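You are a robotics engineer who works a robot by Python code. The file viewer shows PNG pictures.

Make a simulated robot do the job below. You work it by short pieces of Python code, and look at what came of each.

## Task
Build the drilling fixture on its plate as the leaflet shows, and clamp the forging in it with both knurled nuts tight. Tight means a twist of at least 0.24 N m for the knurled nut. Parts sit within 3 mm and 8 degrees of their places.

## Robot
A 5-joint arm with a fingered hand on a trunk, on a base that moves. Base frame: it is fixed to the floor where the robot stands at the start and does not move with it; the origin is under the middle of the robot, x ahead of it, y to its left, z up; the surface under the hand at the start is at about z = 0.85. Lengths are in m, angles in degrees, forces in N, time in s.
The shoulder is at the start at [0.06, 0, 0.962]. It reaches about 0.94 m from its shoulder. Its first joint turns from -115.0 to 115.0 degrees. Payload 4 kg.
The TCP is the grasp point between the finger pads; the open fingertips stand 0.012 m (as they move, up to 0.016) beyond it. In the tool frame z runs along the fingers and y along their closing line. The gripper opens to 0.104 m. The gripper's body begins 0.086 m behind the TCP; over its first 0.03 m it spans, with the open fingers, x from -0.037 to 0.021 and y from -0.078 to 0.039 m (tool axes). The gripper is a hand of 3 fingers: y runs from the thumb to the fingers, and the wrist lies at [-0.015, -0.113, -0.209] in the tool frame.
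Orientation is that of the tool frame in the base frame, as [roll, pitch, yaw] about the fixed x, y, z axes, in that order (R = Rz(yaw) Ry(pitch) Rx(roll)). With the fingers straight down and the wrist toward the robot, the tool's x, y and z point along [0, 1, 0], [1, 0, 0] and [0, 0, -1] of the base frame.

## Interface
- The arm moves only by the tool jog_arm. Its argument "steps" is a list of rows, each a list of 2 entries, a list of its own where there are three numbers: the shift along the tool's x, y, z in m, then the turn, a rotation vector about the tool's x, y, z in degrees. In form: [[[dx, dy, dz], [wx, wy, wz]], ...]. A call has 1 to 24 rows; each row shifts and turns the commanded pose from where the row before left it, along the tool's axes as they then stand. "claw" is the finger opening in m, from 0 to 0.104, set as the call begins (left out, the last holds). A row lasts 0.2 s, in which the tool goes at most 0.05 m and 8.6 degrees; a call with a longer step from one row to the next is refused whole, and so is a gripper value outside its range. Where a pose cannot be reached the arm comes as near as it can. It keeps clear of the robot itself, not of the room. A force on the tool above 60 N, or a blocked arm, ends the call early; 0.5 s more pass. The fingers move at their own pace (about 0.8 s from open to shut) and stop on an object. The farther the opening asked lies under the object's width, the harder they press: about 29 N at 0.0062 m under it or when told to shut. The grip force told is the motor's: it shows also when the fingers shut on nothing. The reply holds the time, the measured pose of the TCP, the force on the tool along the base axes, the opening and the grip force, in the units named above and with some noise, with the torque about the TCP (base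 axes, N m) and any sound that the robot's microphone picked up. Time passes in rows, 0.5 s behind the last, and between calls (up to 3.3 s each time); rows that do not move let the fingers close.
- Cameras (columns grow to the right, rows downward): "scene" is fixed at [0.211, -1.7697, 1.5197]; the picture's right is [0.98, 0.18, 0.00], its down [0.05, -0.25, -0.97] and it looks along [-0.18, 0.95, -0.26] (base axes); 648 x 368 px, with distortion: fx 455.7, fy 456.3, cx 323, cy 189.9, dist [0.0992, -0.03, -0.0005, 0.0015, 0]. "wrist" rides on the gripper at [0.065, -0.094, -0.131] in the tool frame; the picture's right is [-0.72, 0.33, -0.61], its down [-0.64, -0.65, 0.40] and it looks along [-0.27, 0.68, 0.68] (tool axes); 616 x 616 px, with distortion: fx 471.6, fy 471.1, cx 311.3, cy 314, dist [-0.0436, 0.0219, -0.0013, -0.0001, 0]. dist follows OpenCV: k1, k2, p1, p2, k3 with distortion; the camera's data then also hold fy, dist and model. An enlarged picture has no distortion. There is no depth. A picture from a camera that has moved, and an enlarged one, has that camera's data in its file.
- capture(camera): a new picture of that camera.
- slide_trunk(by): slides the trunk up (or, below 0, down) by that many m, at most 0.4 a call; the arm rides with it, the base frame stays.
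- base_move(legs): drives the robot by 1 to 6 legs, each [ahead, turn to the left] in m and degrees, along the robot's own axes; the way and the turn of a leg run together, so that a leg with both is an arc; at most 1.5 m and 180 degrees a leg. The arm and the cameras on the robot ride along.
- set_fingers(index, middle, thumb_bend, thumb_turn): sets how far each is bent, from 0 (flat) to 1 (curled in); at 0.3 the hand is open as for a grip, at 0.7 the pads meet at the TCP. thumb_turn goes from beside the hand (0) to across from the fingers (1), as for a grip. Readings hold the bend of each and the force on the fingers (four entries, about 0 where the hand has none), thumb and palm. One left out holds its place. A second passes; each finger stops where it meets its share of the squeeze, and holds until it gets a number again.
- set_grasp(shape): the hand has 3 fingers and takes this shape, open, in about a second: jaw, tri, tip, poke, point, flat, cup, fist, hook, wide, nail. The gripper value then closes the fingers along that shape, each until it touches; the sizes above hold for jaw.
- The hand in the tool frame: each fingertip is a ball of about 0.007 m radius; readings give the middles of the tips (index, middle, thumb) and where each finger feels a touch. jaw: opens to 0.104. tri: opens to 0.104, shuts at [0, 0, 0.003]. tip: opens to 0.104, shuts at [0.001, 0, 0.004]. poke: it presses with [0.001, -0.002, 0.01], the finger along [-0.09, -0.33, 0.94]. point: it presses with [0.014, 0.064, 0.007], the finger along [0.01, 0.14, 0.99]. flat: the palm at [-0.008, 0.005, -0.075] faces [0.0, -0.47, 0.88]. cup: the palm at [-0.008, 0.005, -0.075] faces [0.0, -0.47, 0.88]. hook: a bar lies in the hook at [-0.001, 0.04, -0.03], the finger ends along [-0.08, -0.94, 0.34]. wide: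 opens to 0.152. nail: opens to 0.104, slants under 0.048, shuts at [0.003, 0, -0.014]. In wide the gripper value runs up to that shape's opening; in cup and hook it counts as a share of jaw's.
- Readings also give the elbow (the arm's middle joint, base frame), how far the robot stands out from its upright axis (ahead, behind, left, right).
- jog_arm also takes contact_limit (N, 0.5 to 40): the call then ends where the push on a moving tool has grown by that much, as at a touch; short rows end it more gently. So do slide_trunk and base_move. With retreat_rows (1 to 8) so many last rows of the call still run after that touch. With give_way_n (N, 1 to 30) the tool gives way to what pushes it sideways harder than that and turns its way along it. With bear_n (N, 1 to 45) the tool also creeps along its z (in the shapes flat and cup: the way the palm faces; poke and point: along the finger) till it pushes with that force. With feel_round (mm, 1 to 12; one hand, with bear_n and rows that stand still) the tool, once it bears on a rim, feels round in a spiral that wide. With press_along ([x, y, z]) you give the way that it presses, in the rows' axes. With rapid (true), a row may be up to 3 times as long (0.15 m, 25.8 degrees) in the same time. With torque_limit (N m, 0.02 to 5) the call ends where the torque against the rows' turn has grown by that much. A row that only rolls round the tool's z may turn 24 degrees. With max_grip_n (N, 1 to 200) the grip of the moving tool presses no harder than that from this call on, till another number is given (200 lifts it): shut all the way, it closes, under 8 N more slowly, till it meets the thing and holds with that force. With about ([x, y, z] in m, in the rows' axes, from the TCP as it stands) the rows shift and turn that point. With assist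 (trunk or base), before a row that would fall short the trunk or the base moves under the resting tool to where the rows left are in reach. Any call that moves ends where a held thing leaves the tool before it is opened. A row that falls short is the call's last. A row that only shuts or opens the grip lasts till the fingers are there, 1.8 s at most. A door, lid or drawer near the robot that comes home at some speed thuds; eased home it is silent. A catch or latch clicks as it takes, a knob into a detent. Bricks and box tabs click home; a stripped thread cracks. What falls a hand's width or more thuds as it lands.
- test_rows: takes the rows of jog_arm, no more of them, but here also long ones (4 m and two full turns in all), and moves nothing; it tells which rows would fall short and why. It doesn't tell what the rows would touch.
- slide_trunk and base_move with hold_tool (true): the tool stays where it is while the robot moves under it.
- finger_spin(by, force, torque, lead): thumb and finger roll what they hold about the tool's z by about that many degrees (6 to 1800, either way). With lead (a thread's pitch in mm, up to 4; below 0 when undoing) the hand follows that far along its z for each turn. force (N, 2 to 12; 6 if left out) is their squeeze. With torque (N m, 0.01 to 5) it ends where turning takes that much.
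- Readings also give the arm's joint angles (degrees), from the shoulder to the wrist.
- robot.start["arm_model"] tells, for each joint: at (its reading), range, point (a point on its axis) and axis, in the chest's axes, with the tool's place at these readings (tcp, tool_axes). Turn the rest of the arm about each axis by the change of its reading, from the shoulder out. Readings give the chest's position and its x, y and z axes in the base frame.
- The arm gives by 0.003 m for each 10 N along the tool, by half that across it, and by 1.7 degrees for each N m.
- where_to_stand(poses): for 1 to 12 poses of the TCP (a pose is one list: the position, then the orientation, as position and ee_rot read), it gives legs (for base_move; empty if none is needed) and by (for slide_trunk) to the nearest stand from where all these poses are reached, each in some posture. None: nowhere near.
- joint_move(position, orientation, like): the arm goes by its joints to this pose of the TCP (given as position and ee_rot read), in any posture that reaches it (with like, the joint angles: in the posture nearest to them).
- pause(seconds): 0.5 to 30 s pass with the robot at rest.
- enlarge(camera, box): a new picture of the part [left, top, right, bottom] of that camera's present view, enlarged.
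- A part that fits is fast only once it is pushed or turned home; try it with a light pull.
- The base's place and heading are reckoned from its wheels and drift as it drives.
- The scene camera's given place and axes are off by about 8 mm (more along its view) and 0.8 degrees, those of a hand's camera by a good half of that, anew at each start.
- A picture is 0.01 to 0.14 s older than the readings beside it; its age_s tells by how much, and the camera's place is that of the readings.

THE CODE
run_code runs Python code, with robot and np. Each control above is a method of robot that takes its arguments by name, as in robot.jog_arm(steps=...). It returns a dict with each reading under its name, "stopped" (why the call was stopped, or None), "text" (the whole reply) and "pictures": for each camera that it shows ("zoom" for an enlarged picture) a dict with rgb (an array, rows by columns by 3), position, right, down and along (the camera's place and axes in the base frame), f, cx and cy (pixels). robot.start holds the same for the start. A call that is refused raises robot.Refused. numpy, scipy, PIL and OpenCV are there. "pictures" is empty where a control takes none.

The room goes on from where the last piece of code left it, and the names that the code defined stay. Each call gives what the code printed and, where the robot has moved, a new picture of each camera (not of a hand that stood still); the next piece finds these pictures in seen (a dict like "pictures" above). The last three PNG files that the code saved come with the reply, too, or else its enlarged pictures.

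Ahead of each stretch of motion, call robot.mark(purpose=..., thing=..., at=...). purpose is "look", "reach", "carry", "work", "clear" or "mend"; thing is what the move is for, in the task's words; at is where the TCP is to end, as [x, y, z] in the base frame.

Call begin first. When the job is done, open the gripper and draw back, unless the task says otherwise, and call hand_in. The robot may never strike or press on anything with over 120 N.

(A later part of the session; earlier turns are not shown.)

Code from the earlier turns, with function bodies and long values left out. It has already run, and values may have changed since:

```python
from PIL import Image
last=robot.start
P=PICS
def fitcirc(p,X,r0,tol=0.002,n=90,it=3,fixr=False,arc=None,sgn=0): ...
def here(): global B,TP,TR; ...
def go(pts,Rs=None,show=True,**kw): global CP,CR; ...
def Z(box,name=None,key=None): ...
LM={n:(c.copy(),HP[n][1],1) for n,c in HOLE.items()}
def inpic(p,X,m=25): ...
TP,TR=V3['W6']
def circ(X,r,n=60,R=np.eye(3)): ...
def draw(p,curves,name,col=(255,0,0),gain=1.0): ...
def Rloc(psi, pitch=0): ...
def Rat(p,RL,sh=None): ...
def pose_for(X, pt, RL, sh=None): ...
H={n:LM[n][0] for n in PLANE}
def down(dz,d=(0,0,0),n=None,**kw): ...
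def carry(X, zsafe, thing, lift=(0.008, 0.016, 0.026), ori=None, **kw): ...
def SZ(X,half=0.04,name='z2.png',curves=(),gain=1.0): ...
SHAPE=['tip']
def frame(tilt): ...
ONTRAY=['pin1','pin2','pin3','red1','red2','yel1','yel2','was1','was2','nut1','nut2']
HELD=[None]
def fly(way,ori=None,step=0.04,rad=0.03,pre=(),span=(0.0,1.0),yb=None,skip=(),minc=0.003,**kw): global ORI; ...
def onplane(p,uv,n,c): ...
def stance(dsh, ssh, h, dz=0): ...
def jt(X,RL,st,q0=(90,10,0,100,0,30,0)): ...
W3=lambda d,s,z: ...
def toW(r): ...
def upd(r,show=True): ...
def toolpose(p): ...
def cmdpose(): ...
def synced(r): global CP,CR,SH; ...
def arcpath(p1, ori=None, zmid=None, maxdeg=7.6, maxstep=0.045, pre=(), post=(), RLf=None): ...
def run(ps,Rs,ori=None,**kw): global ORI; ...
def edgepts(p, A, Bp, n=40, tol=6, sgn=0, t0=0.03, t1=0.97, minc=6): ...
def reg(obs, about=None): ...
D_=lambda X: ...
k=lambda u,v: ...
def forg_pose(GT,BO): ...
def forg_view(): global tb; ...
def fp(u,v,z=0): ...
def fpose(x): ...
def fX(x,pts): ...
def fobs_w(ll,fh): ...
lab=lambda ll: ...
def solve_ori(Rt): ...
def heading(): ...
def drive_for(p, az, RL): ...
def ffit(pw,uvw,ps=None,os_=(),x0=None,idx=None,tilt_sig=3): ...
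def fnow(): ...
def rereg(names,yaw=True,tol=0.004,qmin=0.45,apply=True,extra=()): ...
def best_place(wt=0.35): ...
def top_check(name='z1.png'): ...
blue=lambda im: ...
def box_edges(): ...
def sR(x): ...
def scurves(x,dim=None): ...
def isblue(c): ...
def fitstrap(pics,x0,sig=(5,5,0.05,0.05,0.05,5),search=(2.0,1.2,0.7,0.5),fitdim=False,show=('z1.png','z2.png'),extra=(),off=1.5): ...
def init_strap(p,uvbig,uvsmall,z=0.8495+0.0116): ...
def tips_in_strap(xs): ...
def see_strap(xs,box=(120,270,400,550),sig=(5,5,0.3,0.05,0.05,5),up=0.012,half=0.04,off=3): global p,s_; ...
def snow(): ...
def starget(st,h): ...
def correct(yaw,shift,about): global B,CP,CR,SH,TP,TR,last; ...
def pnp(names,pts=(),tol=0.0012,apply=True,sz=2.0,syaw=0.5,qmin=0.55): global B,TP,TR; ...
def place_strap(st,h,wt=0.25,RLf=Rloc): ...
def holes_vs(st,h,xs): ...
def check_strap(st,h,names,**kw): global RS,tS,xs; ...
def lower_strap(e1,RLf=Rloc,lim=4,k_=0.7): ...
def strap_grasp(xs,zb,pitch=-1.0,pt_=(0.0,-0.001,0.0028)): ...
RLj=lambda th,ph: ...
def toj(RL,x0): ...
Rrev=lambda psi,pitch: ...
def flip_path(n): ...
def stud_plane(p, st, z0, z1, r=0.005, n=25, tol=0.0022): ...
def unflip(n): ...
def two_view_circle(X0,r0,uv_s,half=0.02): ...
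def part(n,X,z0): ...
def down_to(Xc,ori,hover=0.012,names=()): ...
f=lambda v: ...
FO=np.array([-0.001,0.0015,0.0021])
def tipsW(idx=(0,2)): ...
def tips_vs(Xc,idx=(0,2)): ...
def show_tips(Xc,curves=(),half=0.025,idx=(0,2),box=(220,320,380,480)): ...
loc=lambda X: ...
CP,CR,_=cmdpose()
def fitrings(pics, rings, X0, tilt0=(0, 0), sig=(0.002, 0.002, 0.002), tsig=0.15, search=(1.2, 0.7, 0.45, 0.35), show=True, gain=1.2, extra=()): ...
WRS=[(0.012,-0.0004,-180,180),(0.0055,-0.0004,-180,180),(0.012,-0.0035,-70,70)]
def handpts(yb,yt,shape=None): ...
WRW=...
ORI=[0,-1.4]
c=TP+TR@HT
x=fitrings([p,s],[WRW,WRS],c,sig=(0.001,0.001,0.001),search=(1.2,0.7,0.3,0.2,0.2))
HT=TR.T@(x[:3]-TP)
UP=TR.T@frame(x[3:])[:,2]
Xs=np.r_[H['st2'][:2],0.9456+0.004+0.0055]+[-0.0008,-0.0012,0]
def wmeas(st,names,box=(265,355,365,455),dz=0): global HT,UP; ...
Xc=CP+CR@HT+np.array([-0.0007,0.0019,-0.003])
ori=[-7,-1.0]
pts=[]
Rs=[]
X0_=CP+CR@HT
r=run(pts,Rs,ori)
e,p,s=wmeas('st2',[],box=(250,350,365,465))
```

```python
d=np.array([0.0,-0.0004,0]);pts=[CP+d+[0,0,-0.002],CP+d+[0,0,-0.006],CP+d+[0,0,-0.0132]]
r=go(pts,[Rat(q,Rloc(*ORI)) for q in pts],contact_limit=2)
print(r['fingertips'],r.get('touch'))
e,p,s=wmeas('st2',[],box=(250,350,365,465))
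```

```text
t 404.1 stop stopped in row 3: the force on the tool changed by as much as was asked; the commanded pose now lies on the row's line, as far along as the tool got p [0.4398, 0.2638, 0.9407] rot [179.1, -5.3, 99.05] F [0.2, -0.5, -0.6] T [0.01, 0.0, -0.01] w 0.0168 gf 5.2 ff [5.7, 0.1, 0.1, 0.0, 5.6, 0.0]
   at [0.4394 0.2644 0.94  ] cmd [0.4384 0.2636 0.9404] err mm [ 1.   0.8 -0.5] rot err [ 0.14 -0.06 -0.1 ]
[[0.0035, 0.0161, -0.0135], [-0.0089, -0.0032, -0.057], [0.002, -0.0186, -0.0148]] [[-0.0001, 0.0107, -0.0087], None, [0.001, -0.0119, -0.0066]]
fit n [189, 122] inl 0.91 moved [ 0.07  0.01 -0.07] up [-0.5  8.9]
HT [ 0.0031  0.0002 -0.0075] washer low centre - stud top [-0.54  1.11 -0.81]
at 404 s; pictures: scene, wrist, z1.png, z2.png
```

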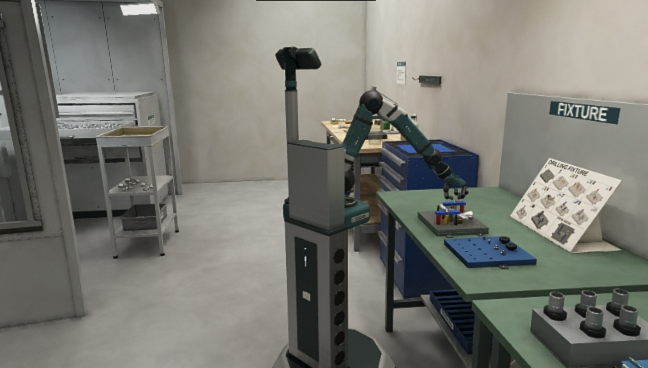

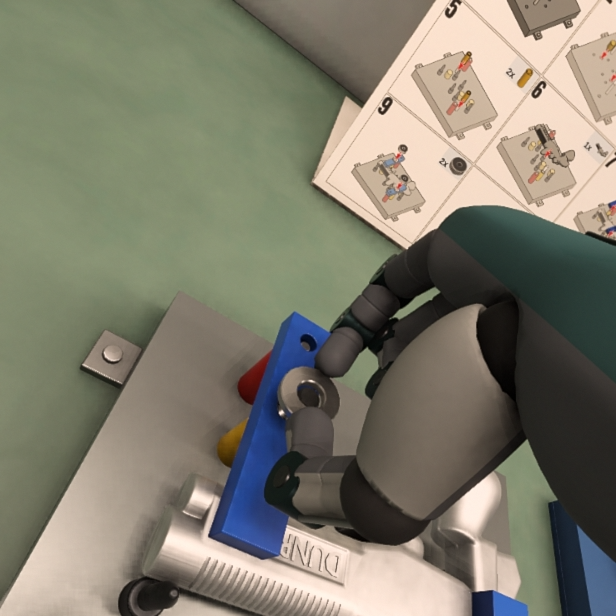

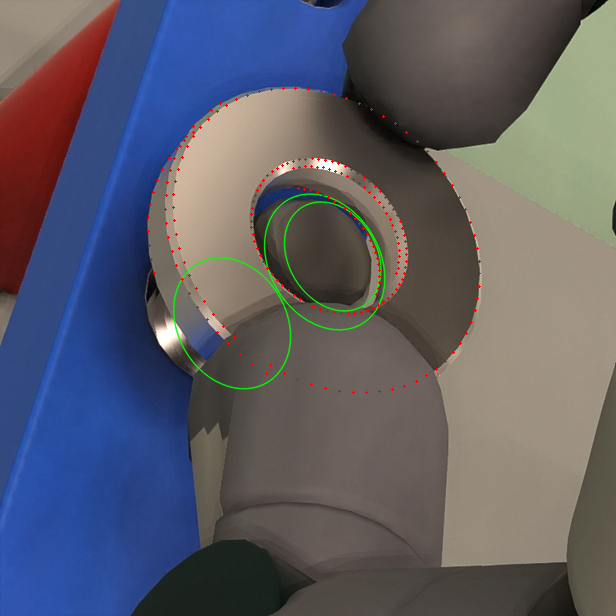

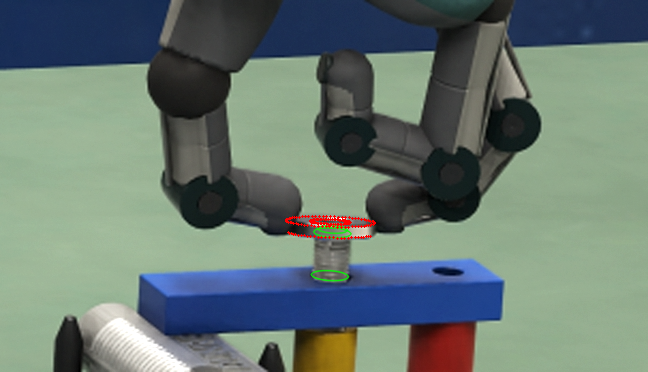

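```python
d=np.array([0.0002,-0.0007,0]);pts=[CP+d,CP+d+[0,0,-0.002],CP+d+[0,0,-0.005],CP+d+[0,0,-0.0095]]
r=go(pts,[Rat(q,Rloc(*ORI)) for q in pts],contact_limit=3)
print(r['fingertips'],r.get('touch'))
e,p,s=wmeas('st2',[],box=(250,350,365,465))
```

```text
t 405.3 stop None p [0.4383, 0.2621, 0.9313] rot [179.1, -5.4, 98.75] F [0.1, 0.7, 0.4] T [0.03, 0.02, 0.04] w 0.0168 gf 4.6 ff [5.9, 0.1, 0.0, 0.0, 5.3, 0.1]
   at [0.4388 0.2625 0.9303] cmd [0.4386 0.2629 0.9309] err mm [ 0.3 -0.5 -0.6] rot err [ 0.14 -0.11  0.06]
[[0.0035, 0.0161, -0.0135], [-0.0089, -0.0032, -0.057], [0.002, -0.0186, -0.0148]] [[0.0023, 0.0105, -0.0071], None, [0.0017, -0.0117, -0.0069]]
fit n [130, 103] inl 0.87 moved [ 0.27  0.38 -0.17] up [0.7 2.5]
HT [ 0.0035  0.0006 -0.0073] washer low centre - stud top [ -0.91  -0.13 -10.7 ]
at 405 s; pictures: scene, wrist, z1.png, z2.png
```

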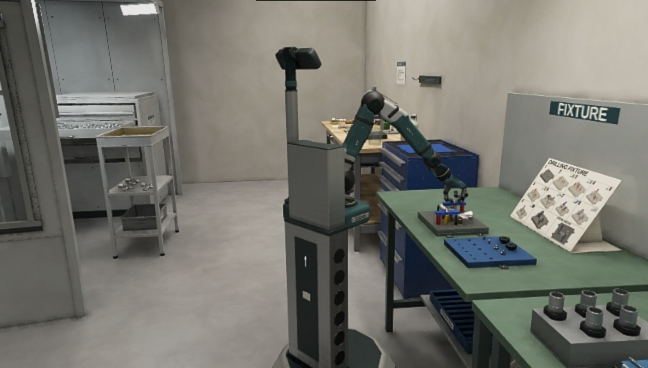

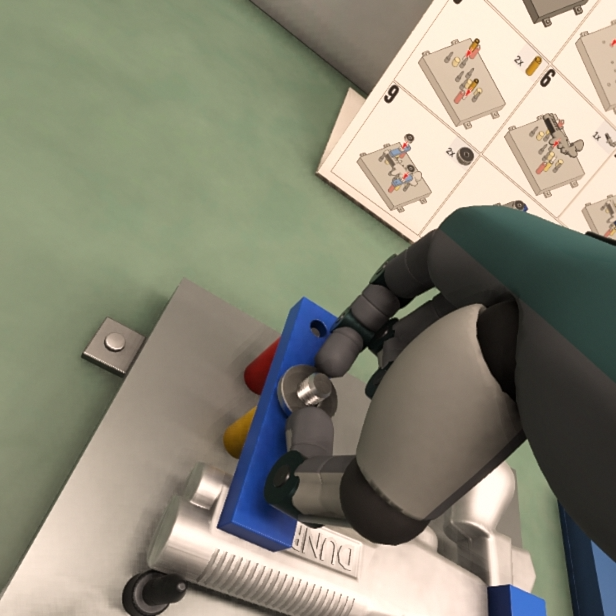

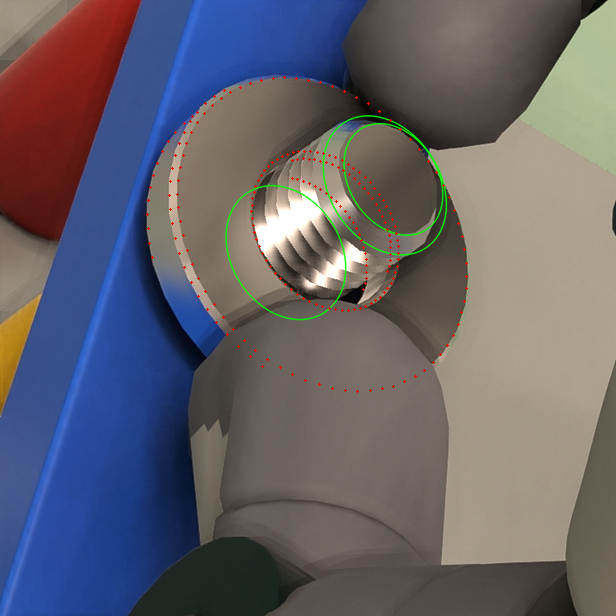

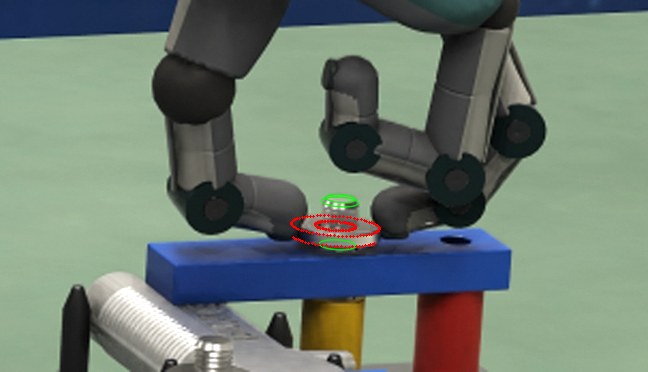

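```python
HELD[0]=None
robot.mark(purpose='clear',thing='washer',at=[float(CP[0]),float(CP[1]),0.972])
zs=[0,0,0.006,0.016,0.03,0.042];ts=[0,0,0,0.2,0.6,1.0];ori=[0,-0.5]
pts=[CP+[0,0,z] for z in zs]
r=run(pts,[Rat(q,Rloc(*(np.array(ORI)*(1-t)+np.array(ori)*t))) for q,t in zip(pts,ts)],ori,claw=0.036)
x=pnp(['st2','st1'],sz=0.7,syaw=0.3)
S_=np.r_[H['st2'][:2],0.9356]
p,s=show_tips(S_,[circ(S_,0.012)],box=(180,360,340,520),half=0.04)
```

```text
t 407.5 stop None p [0.4376, 0.2625, 0.9739] rot [179.3, -0.1, 106.25] F [-0.1, 0.6, 1.1] T [-0.03, -0.02, 0.0] w 0.0365 gf 0.1 ff [0.1, 0.1, 0.0, 0.0, 0.0, 0.1]
   at [0.438  0.2627 0.9739] cmd [0.4386 0.2629 0.9729] err mm [-0.5 -0.2  1. ] rot err [-0.18 -0.01  0.11]
pnp [-0.   -0.55  0.   -0.   -0.   -0.  ] {'st2': [0.0, 0.0]}
at 408 s; pictures: scene, wrist, z2.png, z1.png
```

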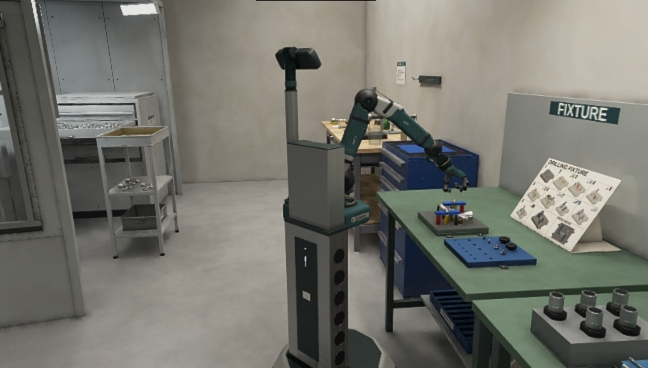

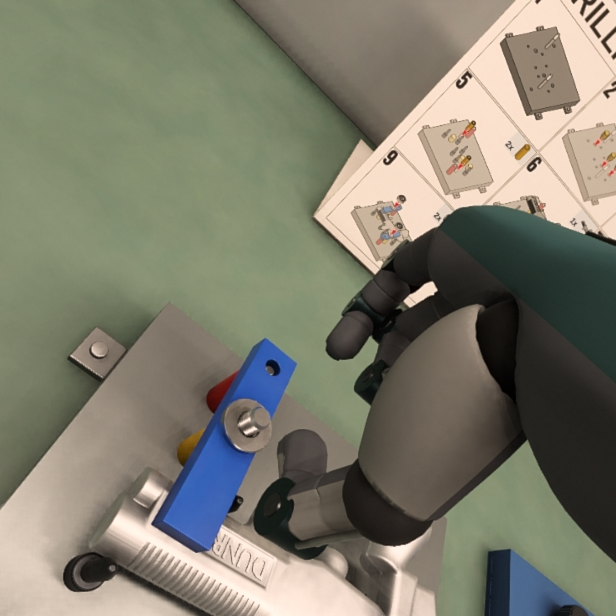

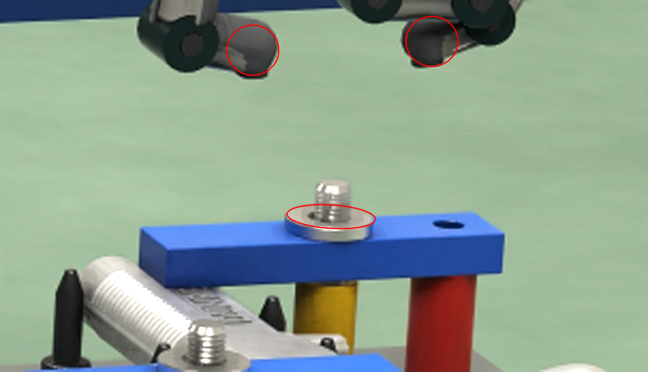

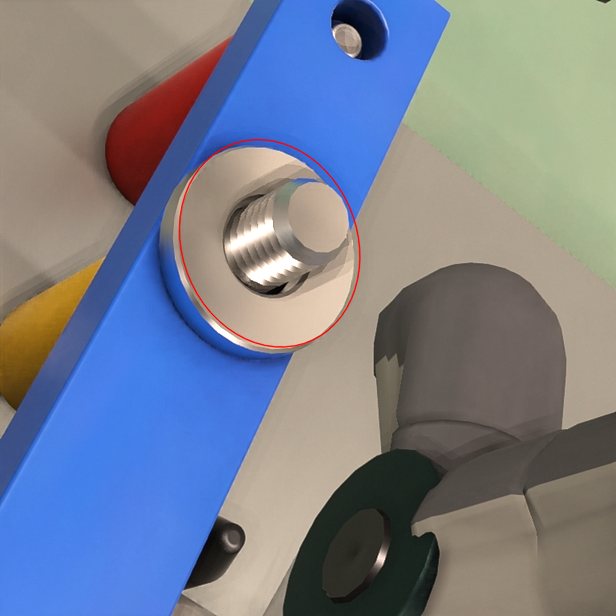

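```python
p=Z([335,170,445,280],'z1.png')
s=SZ(LM['nut1'][0]+[0.005,-0.03,-0.008],0.04,'z2.png',[],gain=1.8)
for k in ('leafA','leafB'):
    print(k,P[k]['rgb'].shape)
Image.fromarray(P['leafB']['rgb']).save('z3.png')
```

```text
leafA (372, 648, 3)
leafB (372, 648, 3)
at 408 s; pictures: z1.png, z2.png, z3.png
```

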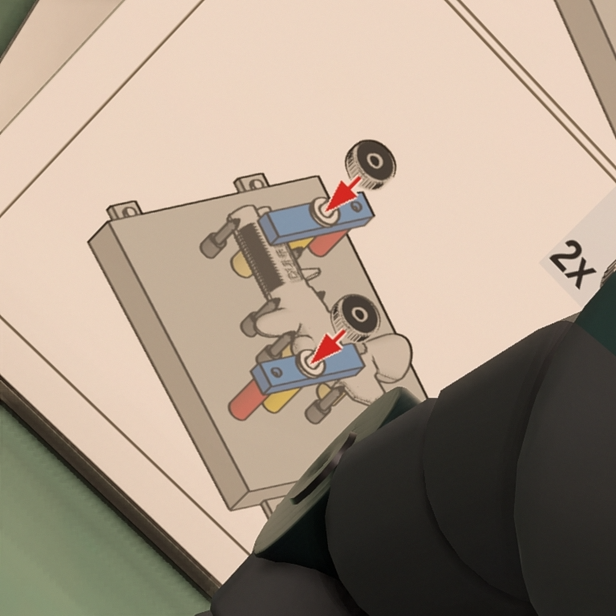

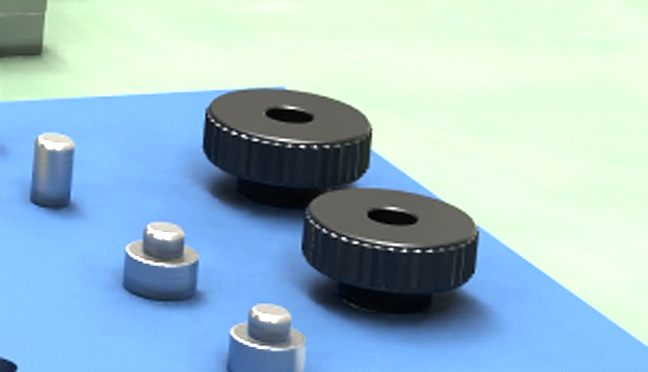

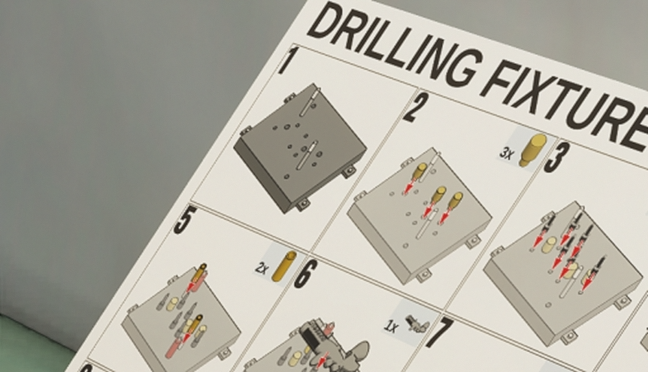

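```python
PK=np.array([0.0003,-0.0005,0.0035])+FO
N1=LM['nut1'][0].copy()
g,Rg=pose_for(N1-[0,0,0.0052],PK,Rloc(0,0));print(g)
robot.mark(purpose='reach',thing='knurled nut',at=g.tolist())
r=upd(robot.set_grasp(shape='tip'));SHAPE[0]='tip';here();CP,CR,_=cmdpose()
gh=g+[-0.0005,0.0008,0.016]
r=fly([[0.50,0.10,0.968],[gh[0],gh[1],0.935],gh],ori=[0,0],step=0.04,rad=0.03,claw=0.052,max_grip_n=20)
pnp(['nut1','nut2','tab','th1','th2'],sz=0.7,syaw=0.2)
print(last['fingertips']);tips_vs(N1)
p,s=show_tips(N1,[circ(N1,0.0185),circ(N1-[0,0,0.012],0.0185)],box=(200,320,380,500),half=0.03)
```

```text
[ 0.5874 -0.0507  0.8914]
t 408.4 stop None p [0.438, 0.2628, 0.9734] rot [179.3, -0.1, 106.25] F [-0.5, -0.1, -0.1] T [-0.01, 0.01, -0.01] w 0.0916 gf 0.0 ff [0.0, 0.1, 0.0, 0.0, 0.0, 0.1]
   clearance {'hand': (np.float64(10.7), 'nut1'), 'held': (1000, '')}
t 412.3 stop None p [0.5869, -0.0489, 0.9071] rot [179.9, 0.1, 75.05] F [0.0, 0.2, -0.6] T [0.01, -0.02, -0.03] w 0.0516 gf 0.0 ff [0.1, 0.0, 0.0, 0.0, 0.0, 0.1]
   at [ 0.5866 -0.0488  0.9067] cmd [ 0.5869 -0.0499  0.9074] err mm [-0.3  1.1 -0.7] rot err [-0.02 -0.06  0.02]
pnp [-0.19  0.43  0.35  0.    0.   -0.29] {'nut1': [-0.03, -0.26], 'nut2': [0.05, 0.24]}
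[[0.0004, 0.033, 0.0045], [-0.0087, -0.0039, -0.0471], [0.0004, -0.0341, 0.0024]]
tips (along,left,up) [[31.9, 2.0, 9.5], [-35.2, 2.0, 11.6]]
at 412 s; pictures: scene, wrist, z2.png, z1.png
```

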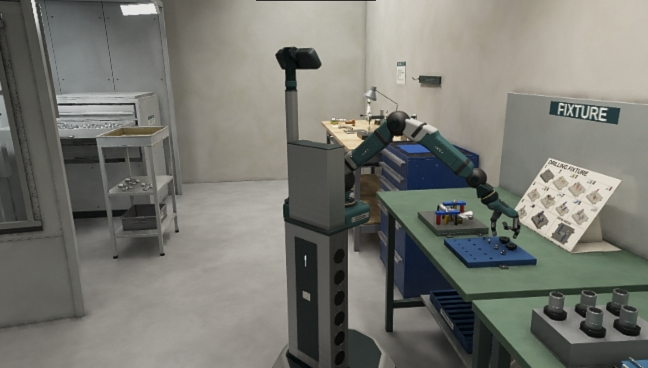

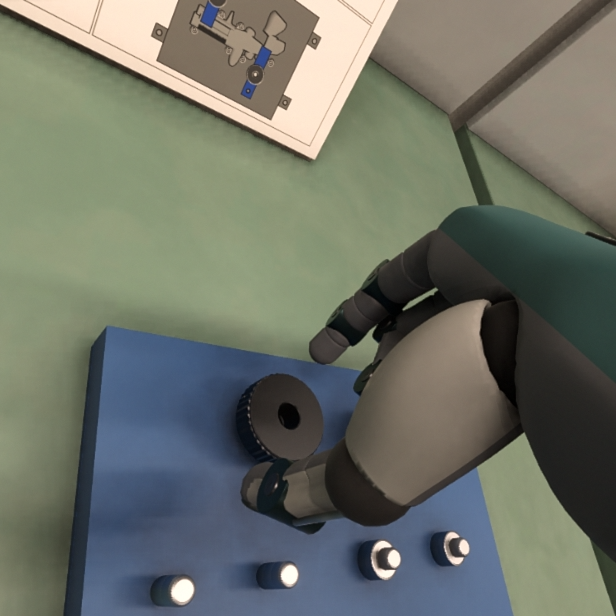

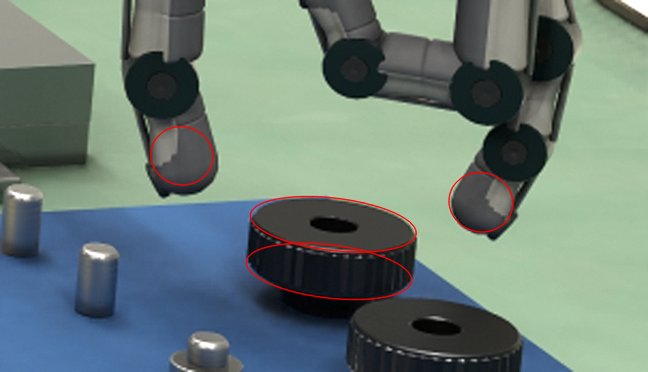

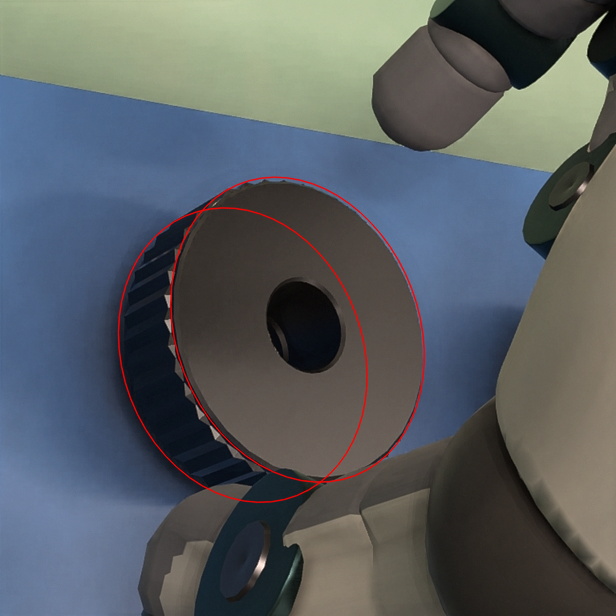

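```python
q,yh,xh=tips_vs(N1);m=q.mean(0)/1000
r=down(m[2]+0.0052,d=-(m[0]*yh*0.7+m[1]*xh*0.55),n=2)
pnp(['nut1','nut2'],sz=0.7,syaw=0.2)
tips_vs(N1)
p,s=show_tips(N1,[circ(N1,0.0185)],box=(200,300,380,480),half=0.03)
```

```text
tips (along,left,up) [[31.9, 2.0, 9.5], [-35.2, 2.0, 11.6]]
t 413.0 stop None p [0.587, -0.0509, 0.8914] rot [179.8, 0.2, 75.05] F [0.4, -1.1, -0.3] T [-0.02, 0.01, -0.01] w 0.0516 gf 0.0 ff [0.0, 0.0, 0.0, 0.0, 0.1, 0.1]
   at [ 0.5872 -0.0505  0.8905] cmd [ 0.5877 -0.0513  0.8916] err mm [-0.6  0.7 -1.1] rot err [-0.1  -0.11 -0.08]
pnp [ 0.52 -0.41 -0.23 -0.   -0.    0.14] {'nut1': [0.02, 0.12], 'nut2': [-0.03, -0.11]}
tips (along,left,up) [[33.8, -0.1, -7.2], [-33.3, -0.1, -5.2]]
at 413 s; pictures: scene, wrist, z2.png, z1.png
```

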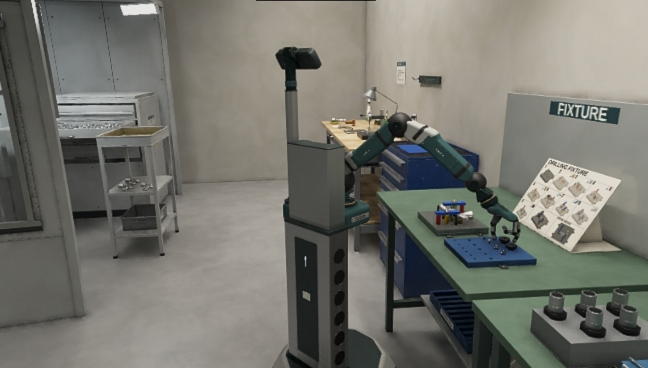

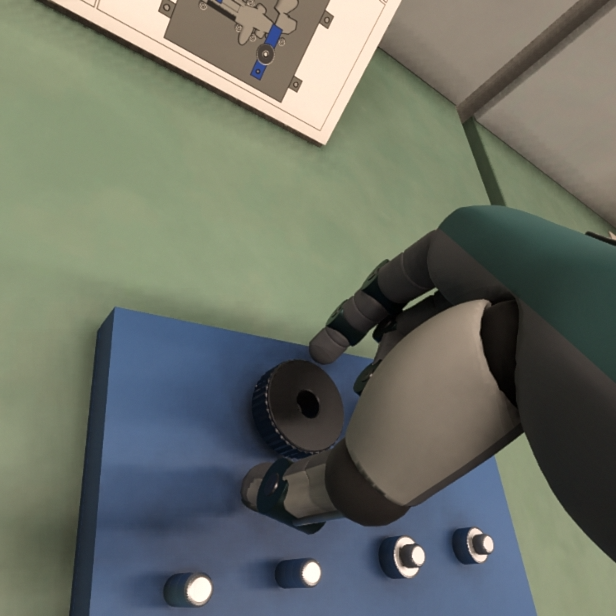

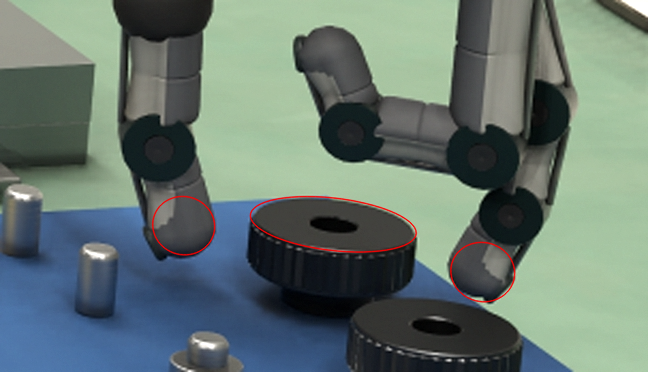

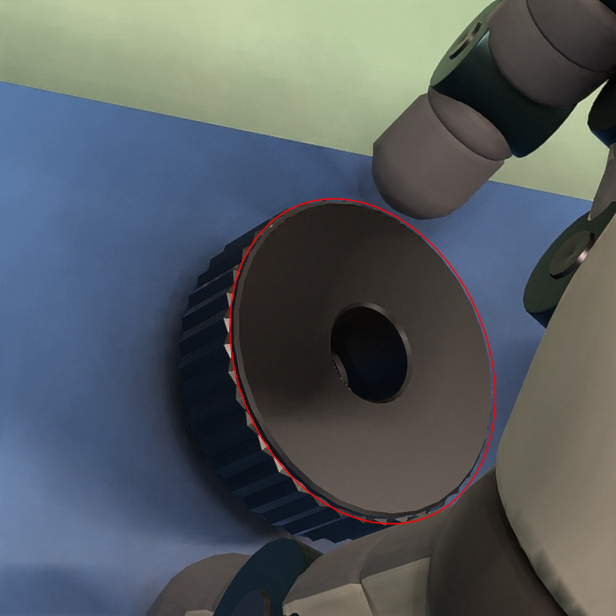

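```python
p1=CP+[0,0,0.0005]
r=go([p1]*3,[CR]*3,claw=0.0,max_grip_n=8)
print(last['fingertips'],last.get('touch'))
pnp(['nut2'],sz=0.7,syaw=0.2)
p,s=show_tips(N1,[circ(N1,0.0185)],box=(230,330,380,480),half=0.025)
c2,r2,q2=fitcirc(p,N1,0.0055,tol=0.0012);print(c2,r2,q2);tips_vs(c2)
```

```text
t 414.7 stop None p [0.588, -0.051, 0.8929] rot [179.8, 0.2, 75.05] F [0.7, 0.5, -1.4] T [-0.04, 0.0, 0.01] w 0.0306 gf 8.4 ff [6.9, 0.0, 0.0, 0.0, 6.9, 0.1]
   at [ 0.5876 -0.0504  0.8917] cmd [ 0.5877 -0.0513  0.8921] err mm [-0.1  0.9 -0.4] rot err [-0.11 -0.16 -0.09]
[[-0.0012, 0.0204, 0.004], [-0.0088, -0.0022, -0.0531], [-0.0008, -0.024, 0.0025]] [[0.0008, 0.017, 0.0042], None, [-0.0015, -0.0196, 0.0023]]
pnp [ 0.03 -0.47  0.01 -0.   -0.   -0.  ] {'nut2': [0.0, -0.0]}
[ 0.5877 -0.0521  0.891 ] 0.005486224804485839 0.7
tips (along,left,up) [[21.5, -1.0, -5.3], [-22.9, -0.6, -3.9]]
at 415 s; pictures: scene, wrist, z2.png, z1.png
```

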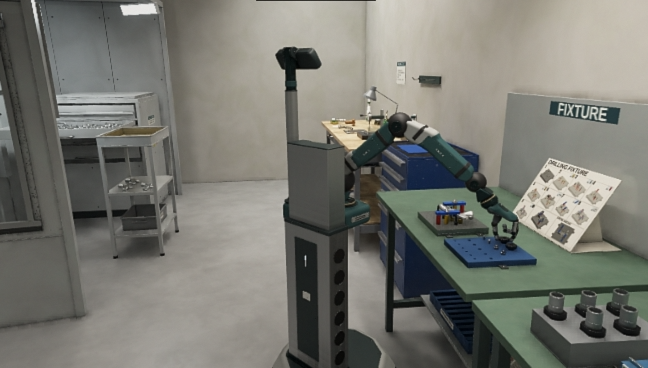

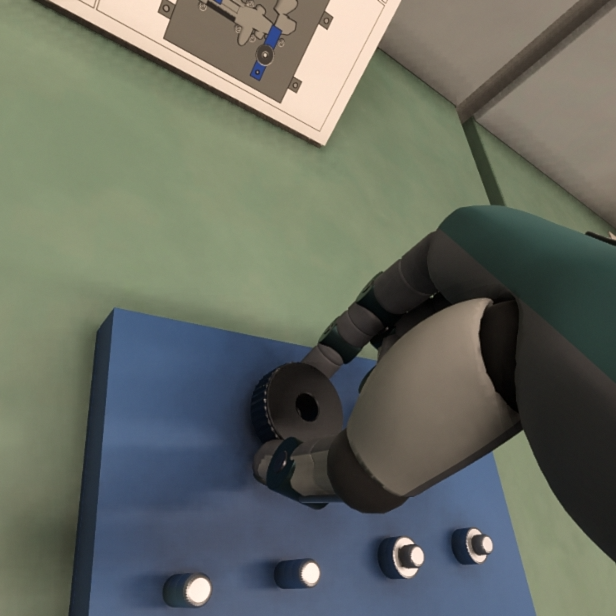

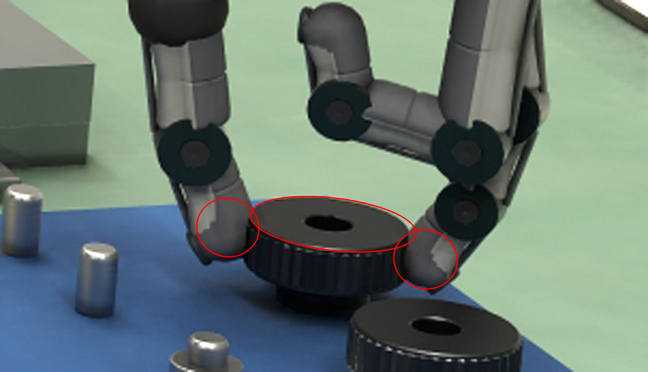

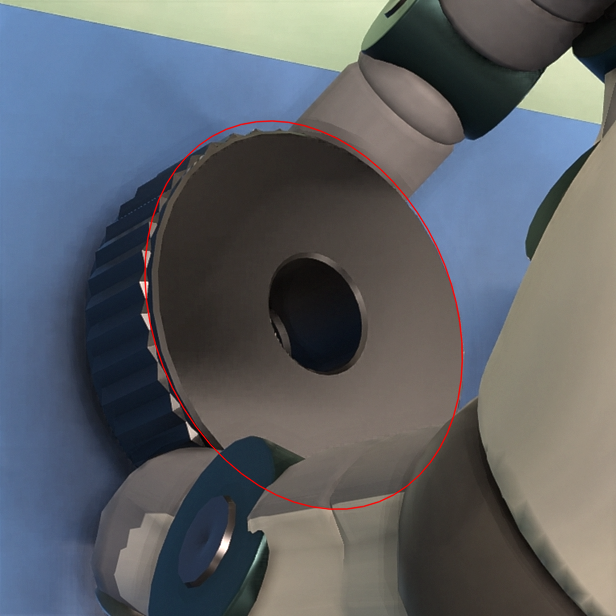

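```python
HT=TR.T@(c2-TP);UP=np.array([0,0,-1.0]);print(HT)
robot.mark(purpose='carry',thing='knurled nut',at=[float(H['st2'][0]),float(H['st2'][1]),0.966])
ONTRAY[:]=['nut2']
pts=[CP+[0,0,d] for d in (0.004,0.01,0.02)]
r=go(pts,[Rat(q,Rloc(*ORI)) for q in pts])
print(r['fingertips'],r.get('touch'),r['finger forces'])
pnp(['nut2'],sz=0.7,syaw=0.2)
NRW=[(0.0173,0,-180,180),(0.0055,0,-180,180),(0.005,-0.0005,100,260),(0.0182,-0.011,-70,-10)]
NRS=[(0.018,-0.0005,100,260),(0.0053,0,-180,180),(0.0182,-0.0112,-75,75),(0.0103,-0.0198,-75,75)]
c=TP+TR@HT
p,s=show_tips(c-[0,0,0.015],[],box=(230,330,380,480),half=0.02)
x=fitrings([p,s],[NRW,NRS],c,sig=(0.001,0.001,0.001),search=(1.2,0.7,0.4,0.3),gain=1.8)
print(TR.T@(x[:3]-TP),TR.T@frame(x[3:])[:,2])
```

```text
[-0.0013  0.0004  0.0008]
t 415.7 stop None p [0.5875, -0.051, 0.9131] rot [179.8, 0.2, 75.05] F [0.6, 0.1, -0.2] T [0.04, -0.01, 0.02] w 0.0307 gf 7.9 ff [6.9, 0.1, 0.0, 0.1, 7.1, 0.1]
   at [ 0.5871 -0.0512  0.9132] cmd [ 0.5877 -0.0513  0.9121] err mm [-0.6  0.1  1.1] rot err [-0.17 -0.15  0.01]
[[-0.0012, 0.0204, 0.004], [-0.0078, -0.0019, -0.0588], [-0.0008, -0.024, 0.0025]] [[0.001, 0.0166, 0.0042], None, [-0.0009, -0.0187, 0.0034]] [6.9, 0.1, 0.0, 0.1, 7.1, 0.1]
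pnp [-0.38 -0.16 -0.   -0.    0.   -0.  ] {'nut2': [0.0, 0.0]}
fit n [112, 157] inl 0.84 moved [0.02 0.32 0.34] up [-0.6 -1.1]
[-0.0009  0.0003  0.0004] [-0.0233 -0.0026 -0.9997]
at 416 s; pictures: scene, wrist, z1.png, z2.png
```

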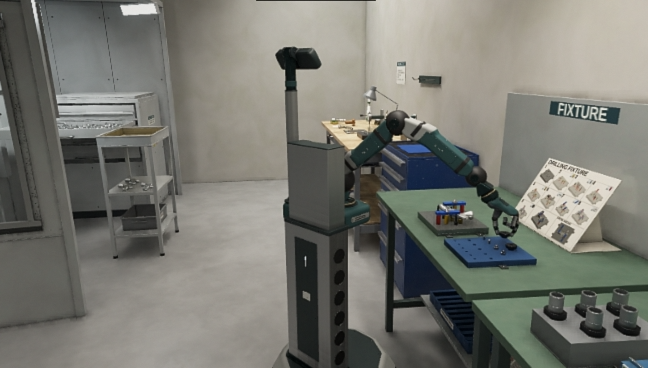

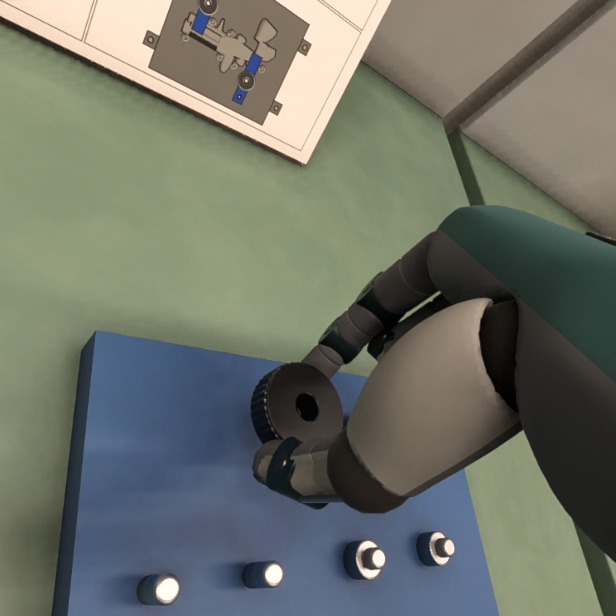

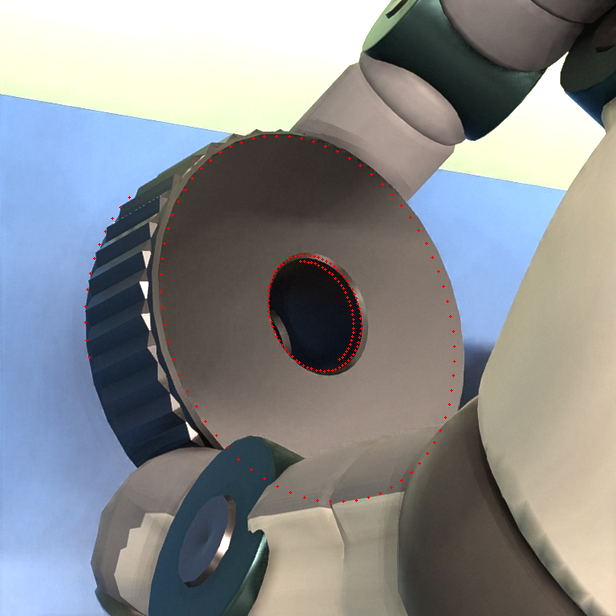

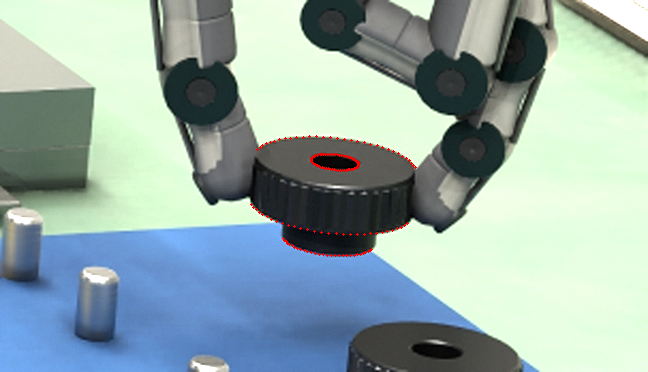

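```python
print(last['clock'],last['shape'],last['grip_width'],last['finger forces'],TP,CP,ORI)
c=TP+TR@HT
p,s=show_tips(c-[0,0,0.015],[],box=(230,330,380,480),half=0.02)
for r0,arc in ((0.0179,None),(0.0057,None),(0.0052,None)):
    print(fitcirc(p,c,r0,tol=0.0004,arc=arc))
NRW=[(0.0179,0,-180,180),(0.0057,0,-180,180),(0.0052,-0.0005,100,260),(0.0182,-0.011,-70,-10)]
x=fitrings([p,s],[NRW,NRS],c,sig=(0.001,0.001,0.001),search=(0.6,0.4,0.3,0.25),gain=1.8)
print(TR.T@(x[:3]-TP),TR.T@frame(x[3:])[:,2])
```

```text
415.7 tip 0.0307 [6.9, 0.1, 0.0, 0.1, 7.1, 0.1] [ 0.5867 -0.0513  0.9132] [ 0.5877 -0.0513  0.9121] [0, 0]
(array([ 0.5868, -0.0526,  0.9125]), np.float64(0.018206693828243727), 0.8888888888888888)
(array([ 0.5867, -0.0527,  0.9125]), np.float64(0.00548029771460271), 0.8666666666666667)
(array([ 0.5867, -0.0526,  0.9125]), np.float64(0.005483624177170034), 0.9444444444444444)
fit n [133, 154] inl 0.82 moved [0.05 0.13 0.42] up [-0.5 -1.1]
[-0.0011  0.0004  0.0003] [-0.024  -0.0012 -0.9997]
at 416 s; pictures: z1.png, z2.png
```

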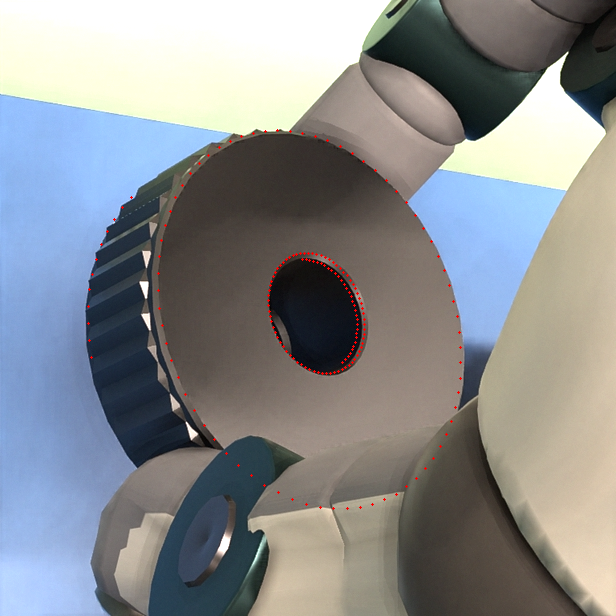

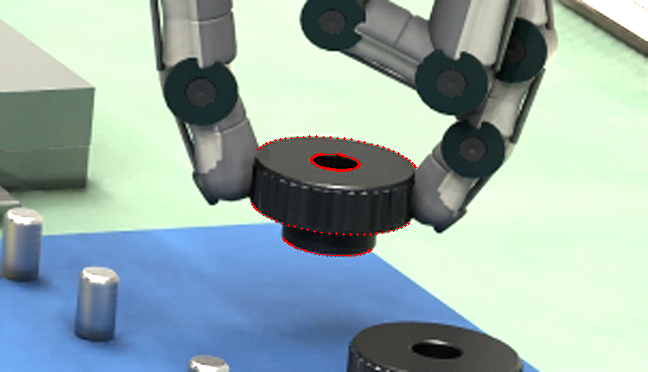

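```python
HT=np.array([-0.0012,0.0004,0.0006]);UP=np.array([-0.01,0,-1.0])
NRW=[(0.0182,-0.0005,100,260),(0.0176,0,-100,100),(0.0055,0,-180,180),(0.005,-0.0005,110,250),(0.0182,-0.011,-70,-10)]
HELD[0]=np.array([np.r_[HT+[0.013*np.cos(a),0.013*np.sin(a),0.006],0.006] for a in np.linspace(0,6.28,12)]+[np.r_[HT+[0.006*np.cos(a),0.006*np.sin(a),0.016],0.004] for a in np.linspace(0,6.28,8)])
Xs=np.r_[H['st2'][:2],0.9456+0.020+0.0055]+[-0.001,0.0002,0]
r=carry(Xs,0.98,'knurled nut',lift=(0.014,),ori=[0,0],minc=0.002)
print(r['fingertips'],r.get('touch'),r['finger forces'])
def nmeas(st,names=(),box=(230,330,380,480),search=(1.0,0.6,0.4,0.3),NS=None):
    global HT,UP
    if names: pnp(names,sz=0.7,syaw=0.15)
    c=TP+TR@HT;u=TR@UP;S_=np.r_[H[st][:2],0.9456]
    p,s=show_tips(c-[0,0,0.025],[],box=box,half=0.02)
    x=fitrings([p,s],[NRW,NS or NRS],c,tilt0=np.array([-u[1],u[0]]),sig=(0.001,0.001,0.001),search=search,gain=1.5,extra=[circ(S_,0.004),circ(S_-[0,0,0.0103],0.012)])
    HT=TR.T@(x[:3]-TP);UP=TR.T@frame(x[3:])[:,2]
    e=x[:3]-0.020*frame(x[3:])[:,2]-S_;print('HT',HT,'top',x[:3],'nut bottom centre - stud top',np.round(e*1000,2));return e,p,s
e,p,s=nmeas('st2',box=(200,330,380,510))
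```

```text
clearance {'hand': (np.float64(18.1), 'st2'), 'held': (np.float64(5.5), 'st2')}
t 418.7 stop None p [0.4368, 0.2649, 0.9733] rot [179.9, 0.1, 106.85] F [-0.7, -0.4, -1.1] T [0.0, -0.01, 0.0] w 0.0303 gf 7.7 ff [6.9, 0.1, 0.1, 0.0, 6.9, 0.0]
   at [0.4377 0.2667 0.9728] cmd [0.438  0.2665 0.9717] err mm [-0.3  0.2  1.1] rot err [-0.09 -0.07 -0.06]
[[-0.0012, 0.0204, 0.004], [-0.0078, -0.0019, -0.0588], [-0.0008, -0.024, 0.0025]] [[0.0011, 0.0168, 0.0043], None, [-0.0008, -0.0191, 0.0028]] [6.9, 0.1, 0.1, 0.0, 6.9, 0.0]
fit n [119, 151] inl 0.8 moved [-0.73  0.23  0.89] up [-0.4 -1.4]
HT [-0.0008 -0.0002 -0.0003] top [0.4378 0.2659 0.9731] nut bottom centre - stud top [-1.83  1.14  7.54]
at 419 s; pictures: scene, wrist, z1.png, z2.png
```

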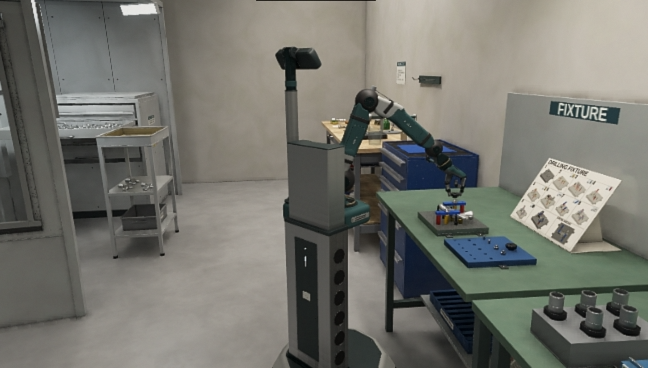

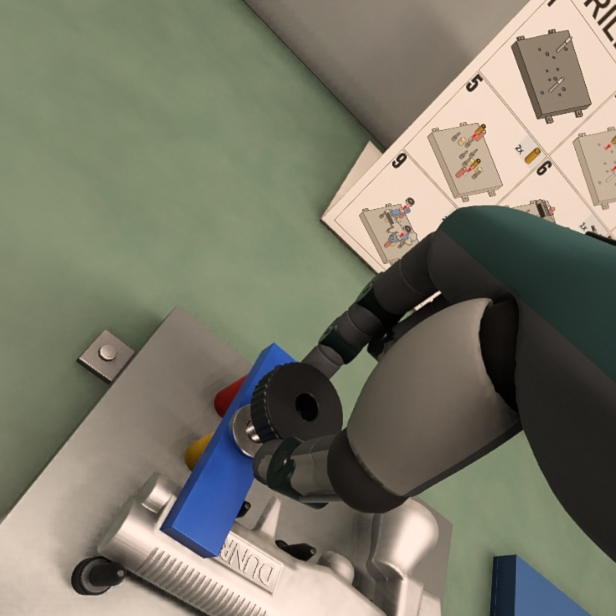

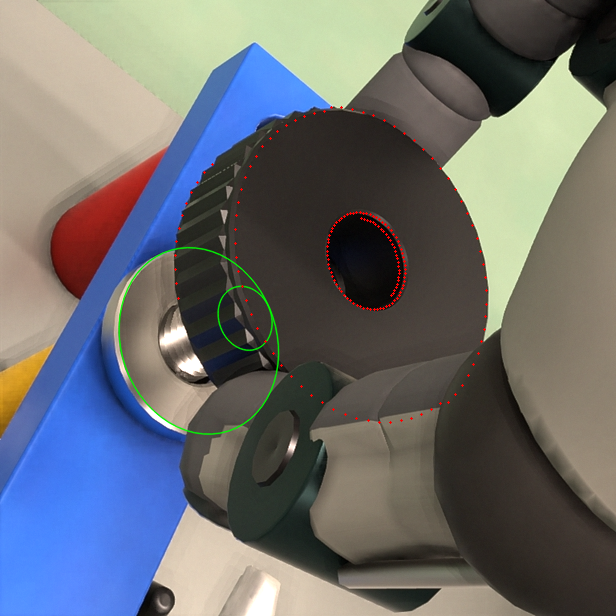

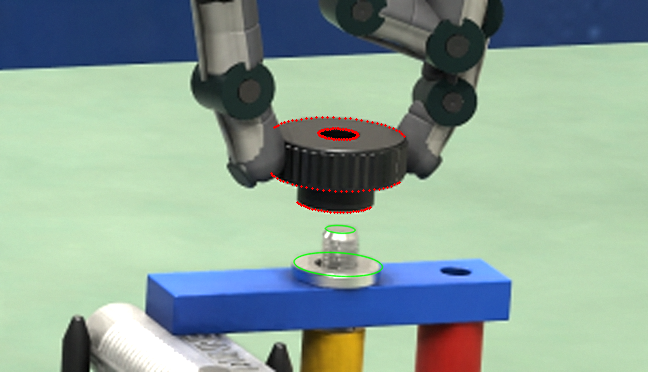

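```python
HT=np.array([-0.0012,0.0004,0.0006]);UP=np.array([-0.01,0,-1.0])
WM={'st2':np.r_[H['st2'][:2]+[-0.00057,0.0],0.9352],'st1':np.r_[H['st1'][:2]+[-0.0002,0.0002],0.9354]}
def perp(p,X):
    u=X-np.array(p['position']);u/=np.linalg.norm(u);a=np.cross(u,[0,0,1]);a/=np.linalg.norm(a);return np.array([a,np.cross(u,a)])
def nloc(st,box=(200,330,380,510),arc=(-90,10),NS=None):
    c=TP+TR@HT;u=TR@UP;t0=np.array([-u[1],u[0]]);S_=np.r_[H[st][:2],0.9456];W_=WM[st]
    p,s=show_tips(c-[0,0,0.025],[],box=box,half=0.02)
    xw=fitrings([p],[[(0.012,-0.0004,*arc),(0.0116,0,*arc),(0.012,-0.0036,max(arc[0],-70),arc[1]+20)]],W_,sig=(0.002,0.002,0.0001),tsig=0.002,search=(1.6,1.0,0.3,0.2,0.2),show=False)[:3]
    xs=fitrings([s],[[(0.012,-0.0004,-140,140),(0.012,-0.0036,-80,80)]],W_,sig=(0.002,0.0003,0.002),tsig=0.002,search=(1.0,0.6,0.4),show=False)[:3]
    xn=fitrings([s],[NS or NRS],c,tilt0=t0,sig=(0.002,0.0003,0.002),tsig=0.01,search=(1.2,0.7,0.4),show=False)[:3]
    xp=fitrings([p],[NRW],c,tilt0=t0,sig=(0.001,0.001,0.0001),tsig=0.03,search=(0.6,0.4,0.3),show=False)
    A=np.vstack([perp(p,W_)/0.15,perp(s,c)/0.25,np.eye(3)/2]);b=np.r_[perp(p,W_)@(W_-xw)/0.15,perp(s,c)@(xn-(xs-W_)-xp[:3])/0.25,np.zeros(3)]
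    D=np.linalg.lstsq(A,b,rcond=None)[0];print('D',np.round(D*1000,2),'res',np.round((A@D-b)*1000,1)[:4],'wrist washer',np.round((xw-W_)*1000,2),'scene washer',np.round((xs-W_)*1000,2),'in hand',np.round((xp[:3]-c)*1000,2),'up',np.round(np.degrees(frame(xp[3:])[:2,2]),1))
    top=xp[:3]+D;e=top-0.02*frame(xp[3:])[:,2]-S_;print('nut top',top,'top-axis',np.round((top-S_)*1000,2),'bottom centre - stud top',np.round(e*1000,2))
    draw(p,[circ(xw-[0,0,0.0004],0.012),circ(xp[:3],0.0176,R=frame(xp[3:])),circ(xp[:3],0.0055)],'z1.png',gain=1.4)
    draw(s,[circ(xs-[0,0,0.0004],0.012),circ(xn-[0,0,0.0198],0.0103),circ(xn,0.018)],'z2.png',gain=1.4)
    return e,top
e,top=nloc('st2')
```

```text
D [-0.37 -0.06  0.48] res [-0.2 -0.4 -0.6  0.5] wrist washer [0.14 0.16 0.  ] scene washer [-0.09  0.01  0.34] in hand [-0.27  0.07  0.03] up [-1.8  0. ]
nut top [0.4378 0.2657 0.9727] top-axis [-1.89  0.46 27.15] bottom centre - stud top [-1.25  0.44  7.16]
at 419 s; pictures: z1.png, z2.png
```

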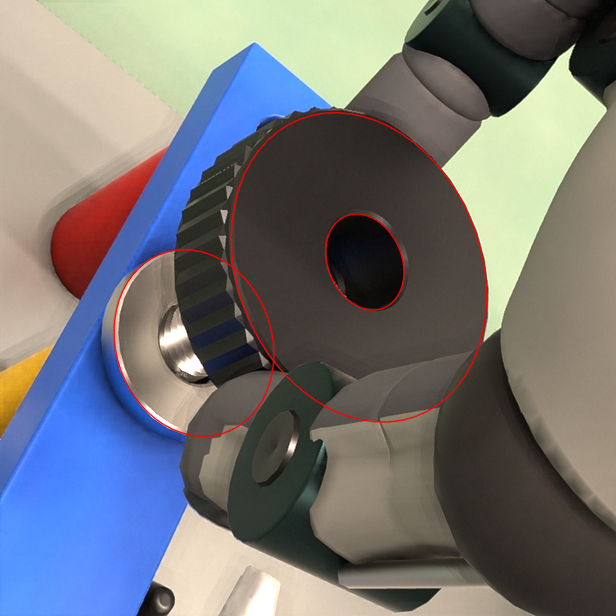

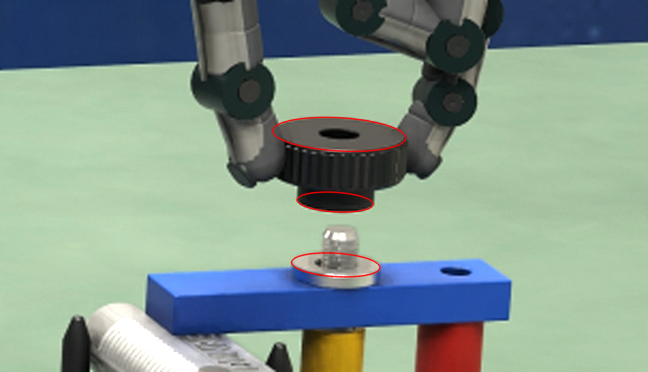

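```python
r=down(0.0045,d=[0.0011,-0.0002,0],n=1)
e,top=nloc('st2',arc=(-90,-10))
```

```text
t 419.3 stop None p [0.439, 0.2663, 0.9668] rot [180.0, 0.1, 106.75] F [0.9, -0.9, -0.8] T [-0.02, -0.03, 0.04] w 0.0303 gf 7.6 ff [6.9, 0.1, 0.0, 0.1, 6.9, 0.0]
   at [0.4394 0.2667 0.967 ] cmd [0.4391 0.2663 0.9672] err mm [ 0.3  0.4 -0.2] rot err [-0.03 -0.07 -0.02]
D [-0.42 -0.06  0.48] res [-0.1 -0.4 -0.5  0.4] wrist washer [0.16 0.16 0.  ] scene washer [-0.05  0.01  0.3 ] in hand [-0.26  0.1   0.02] up [-1.8  0.2]
nut top [0.4395 0.2658 0.9669] top-axis [-0.25  0.48 21.29] bottom centre - stud top [0.37 0.4  1.3 ]
at 419 s; pictures: scene, wrist, z1.png, z2.png
```

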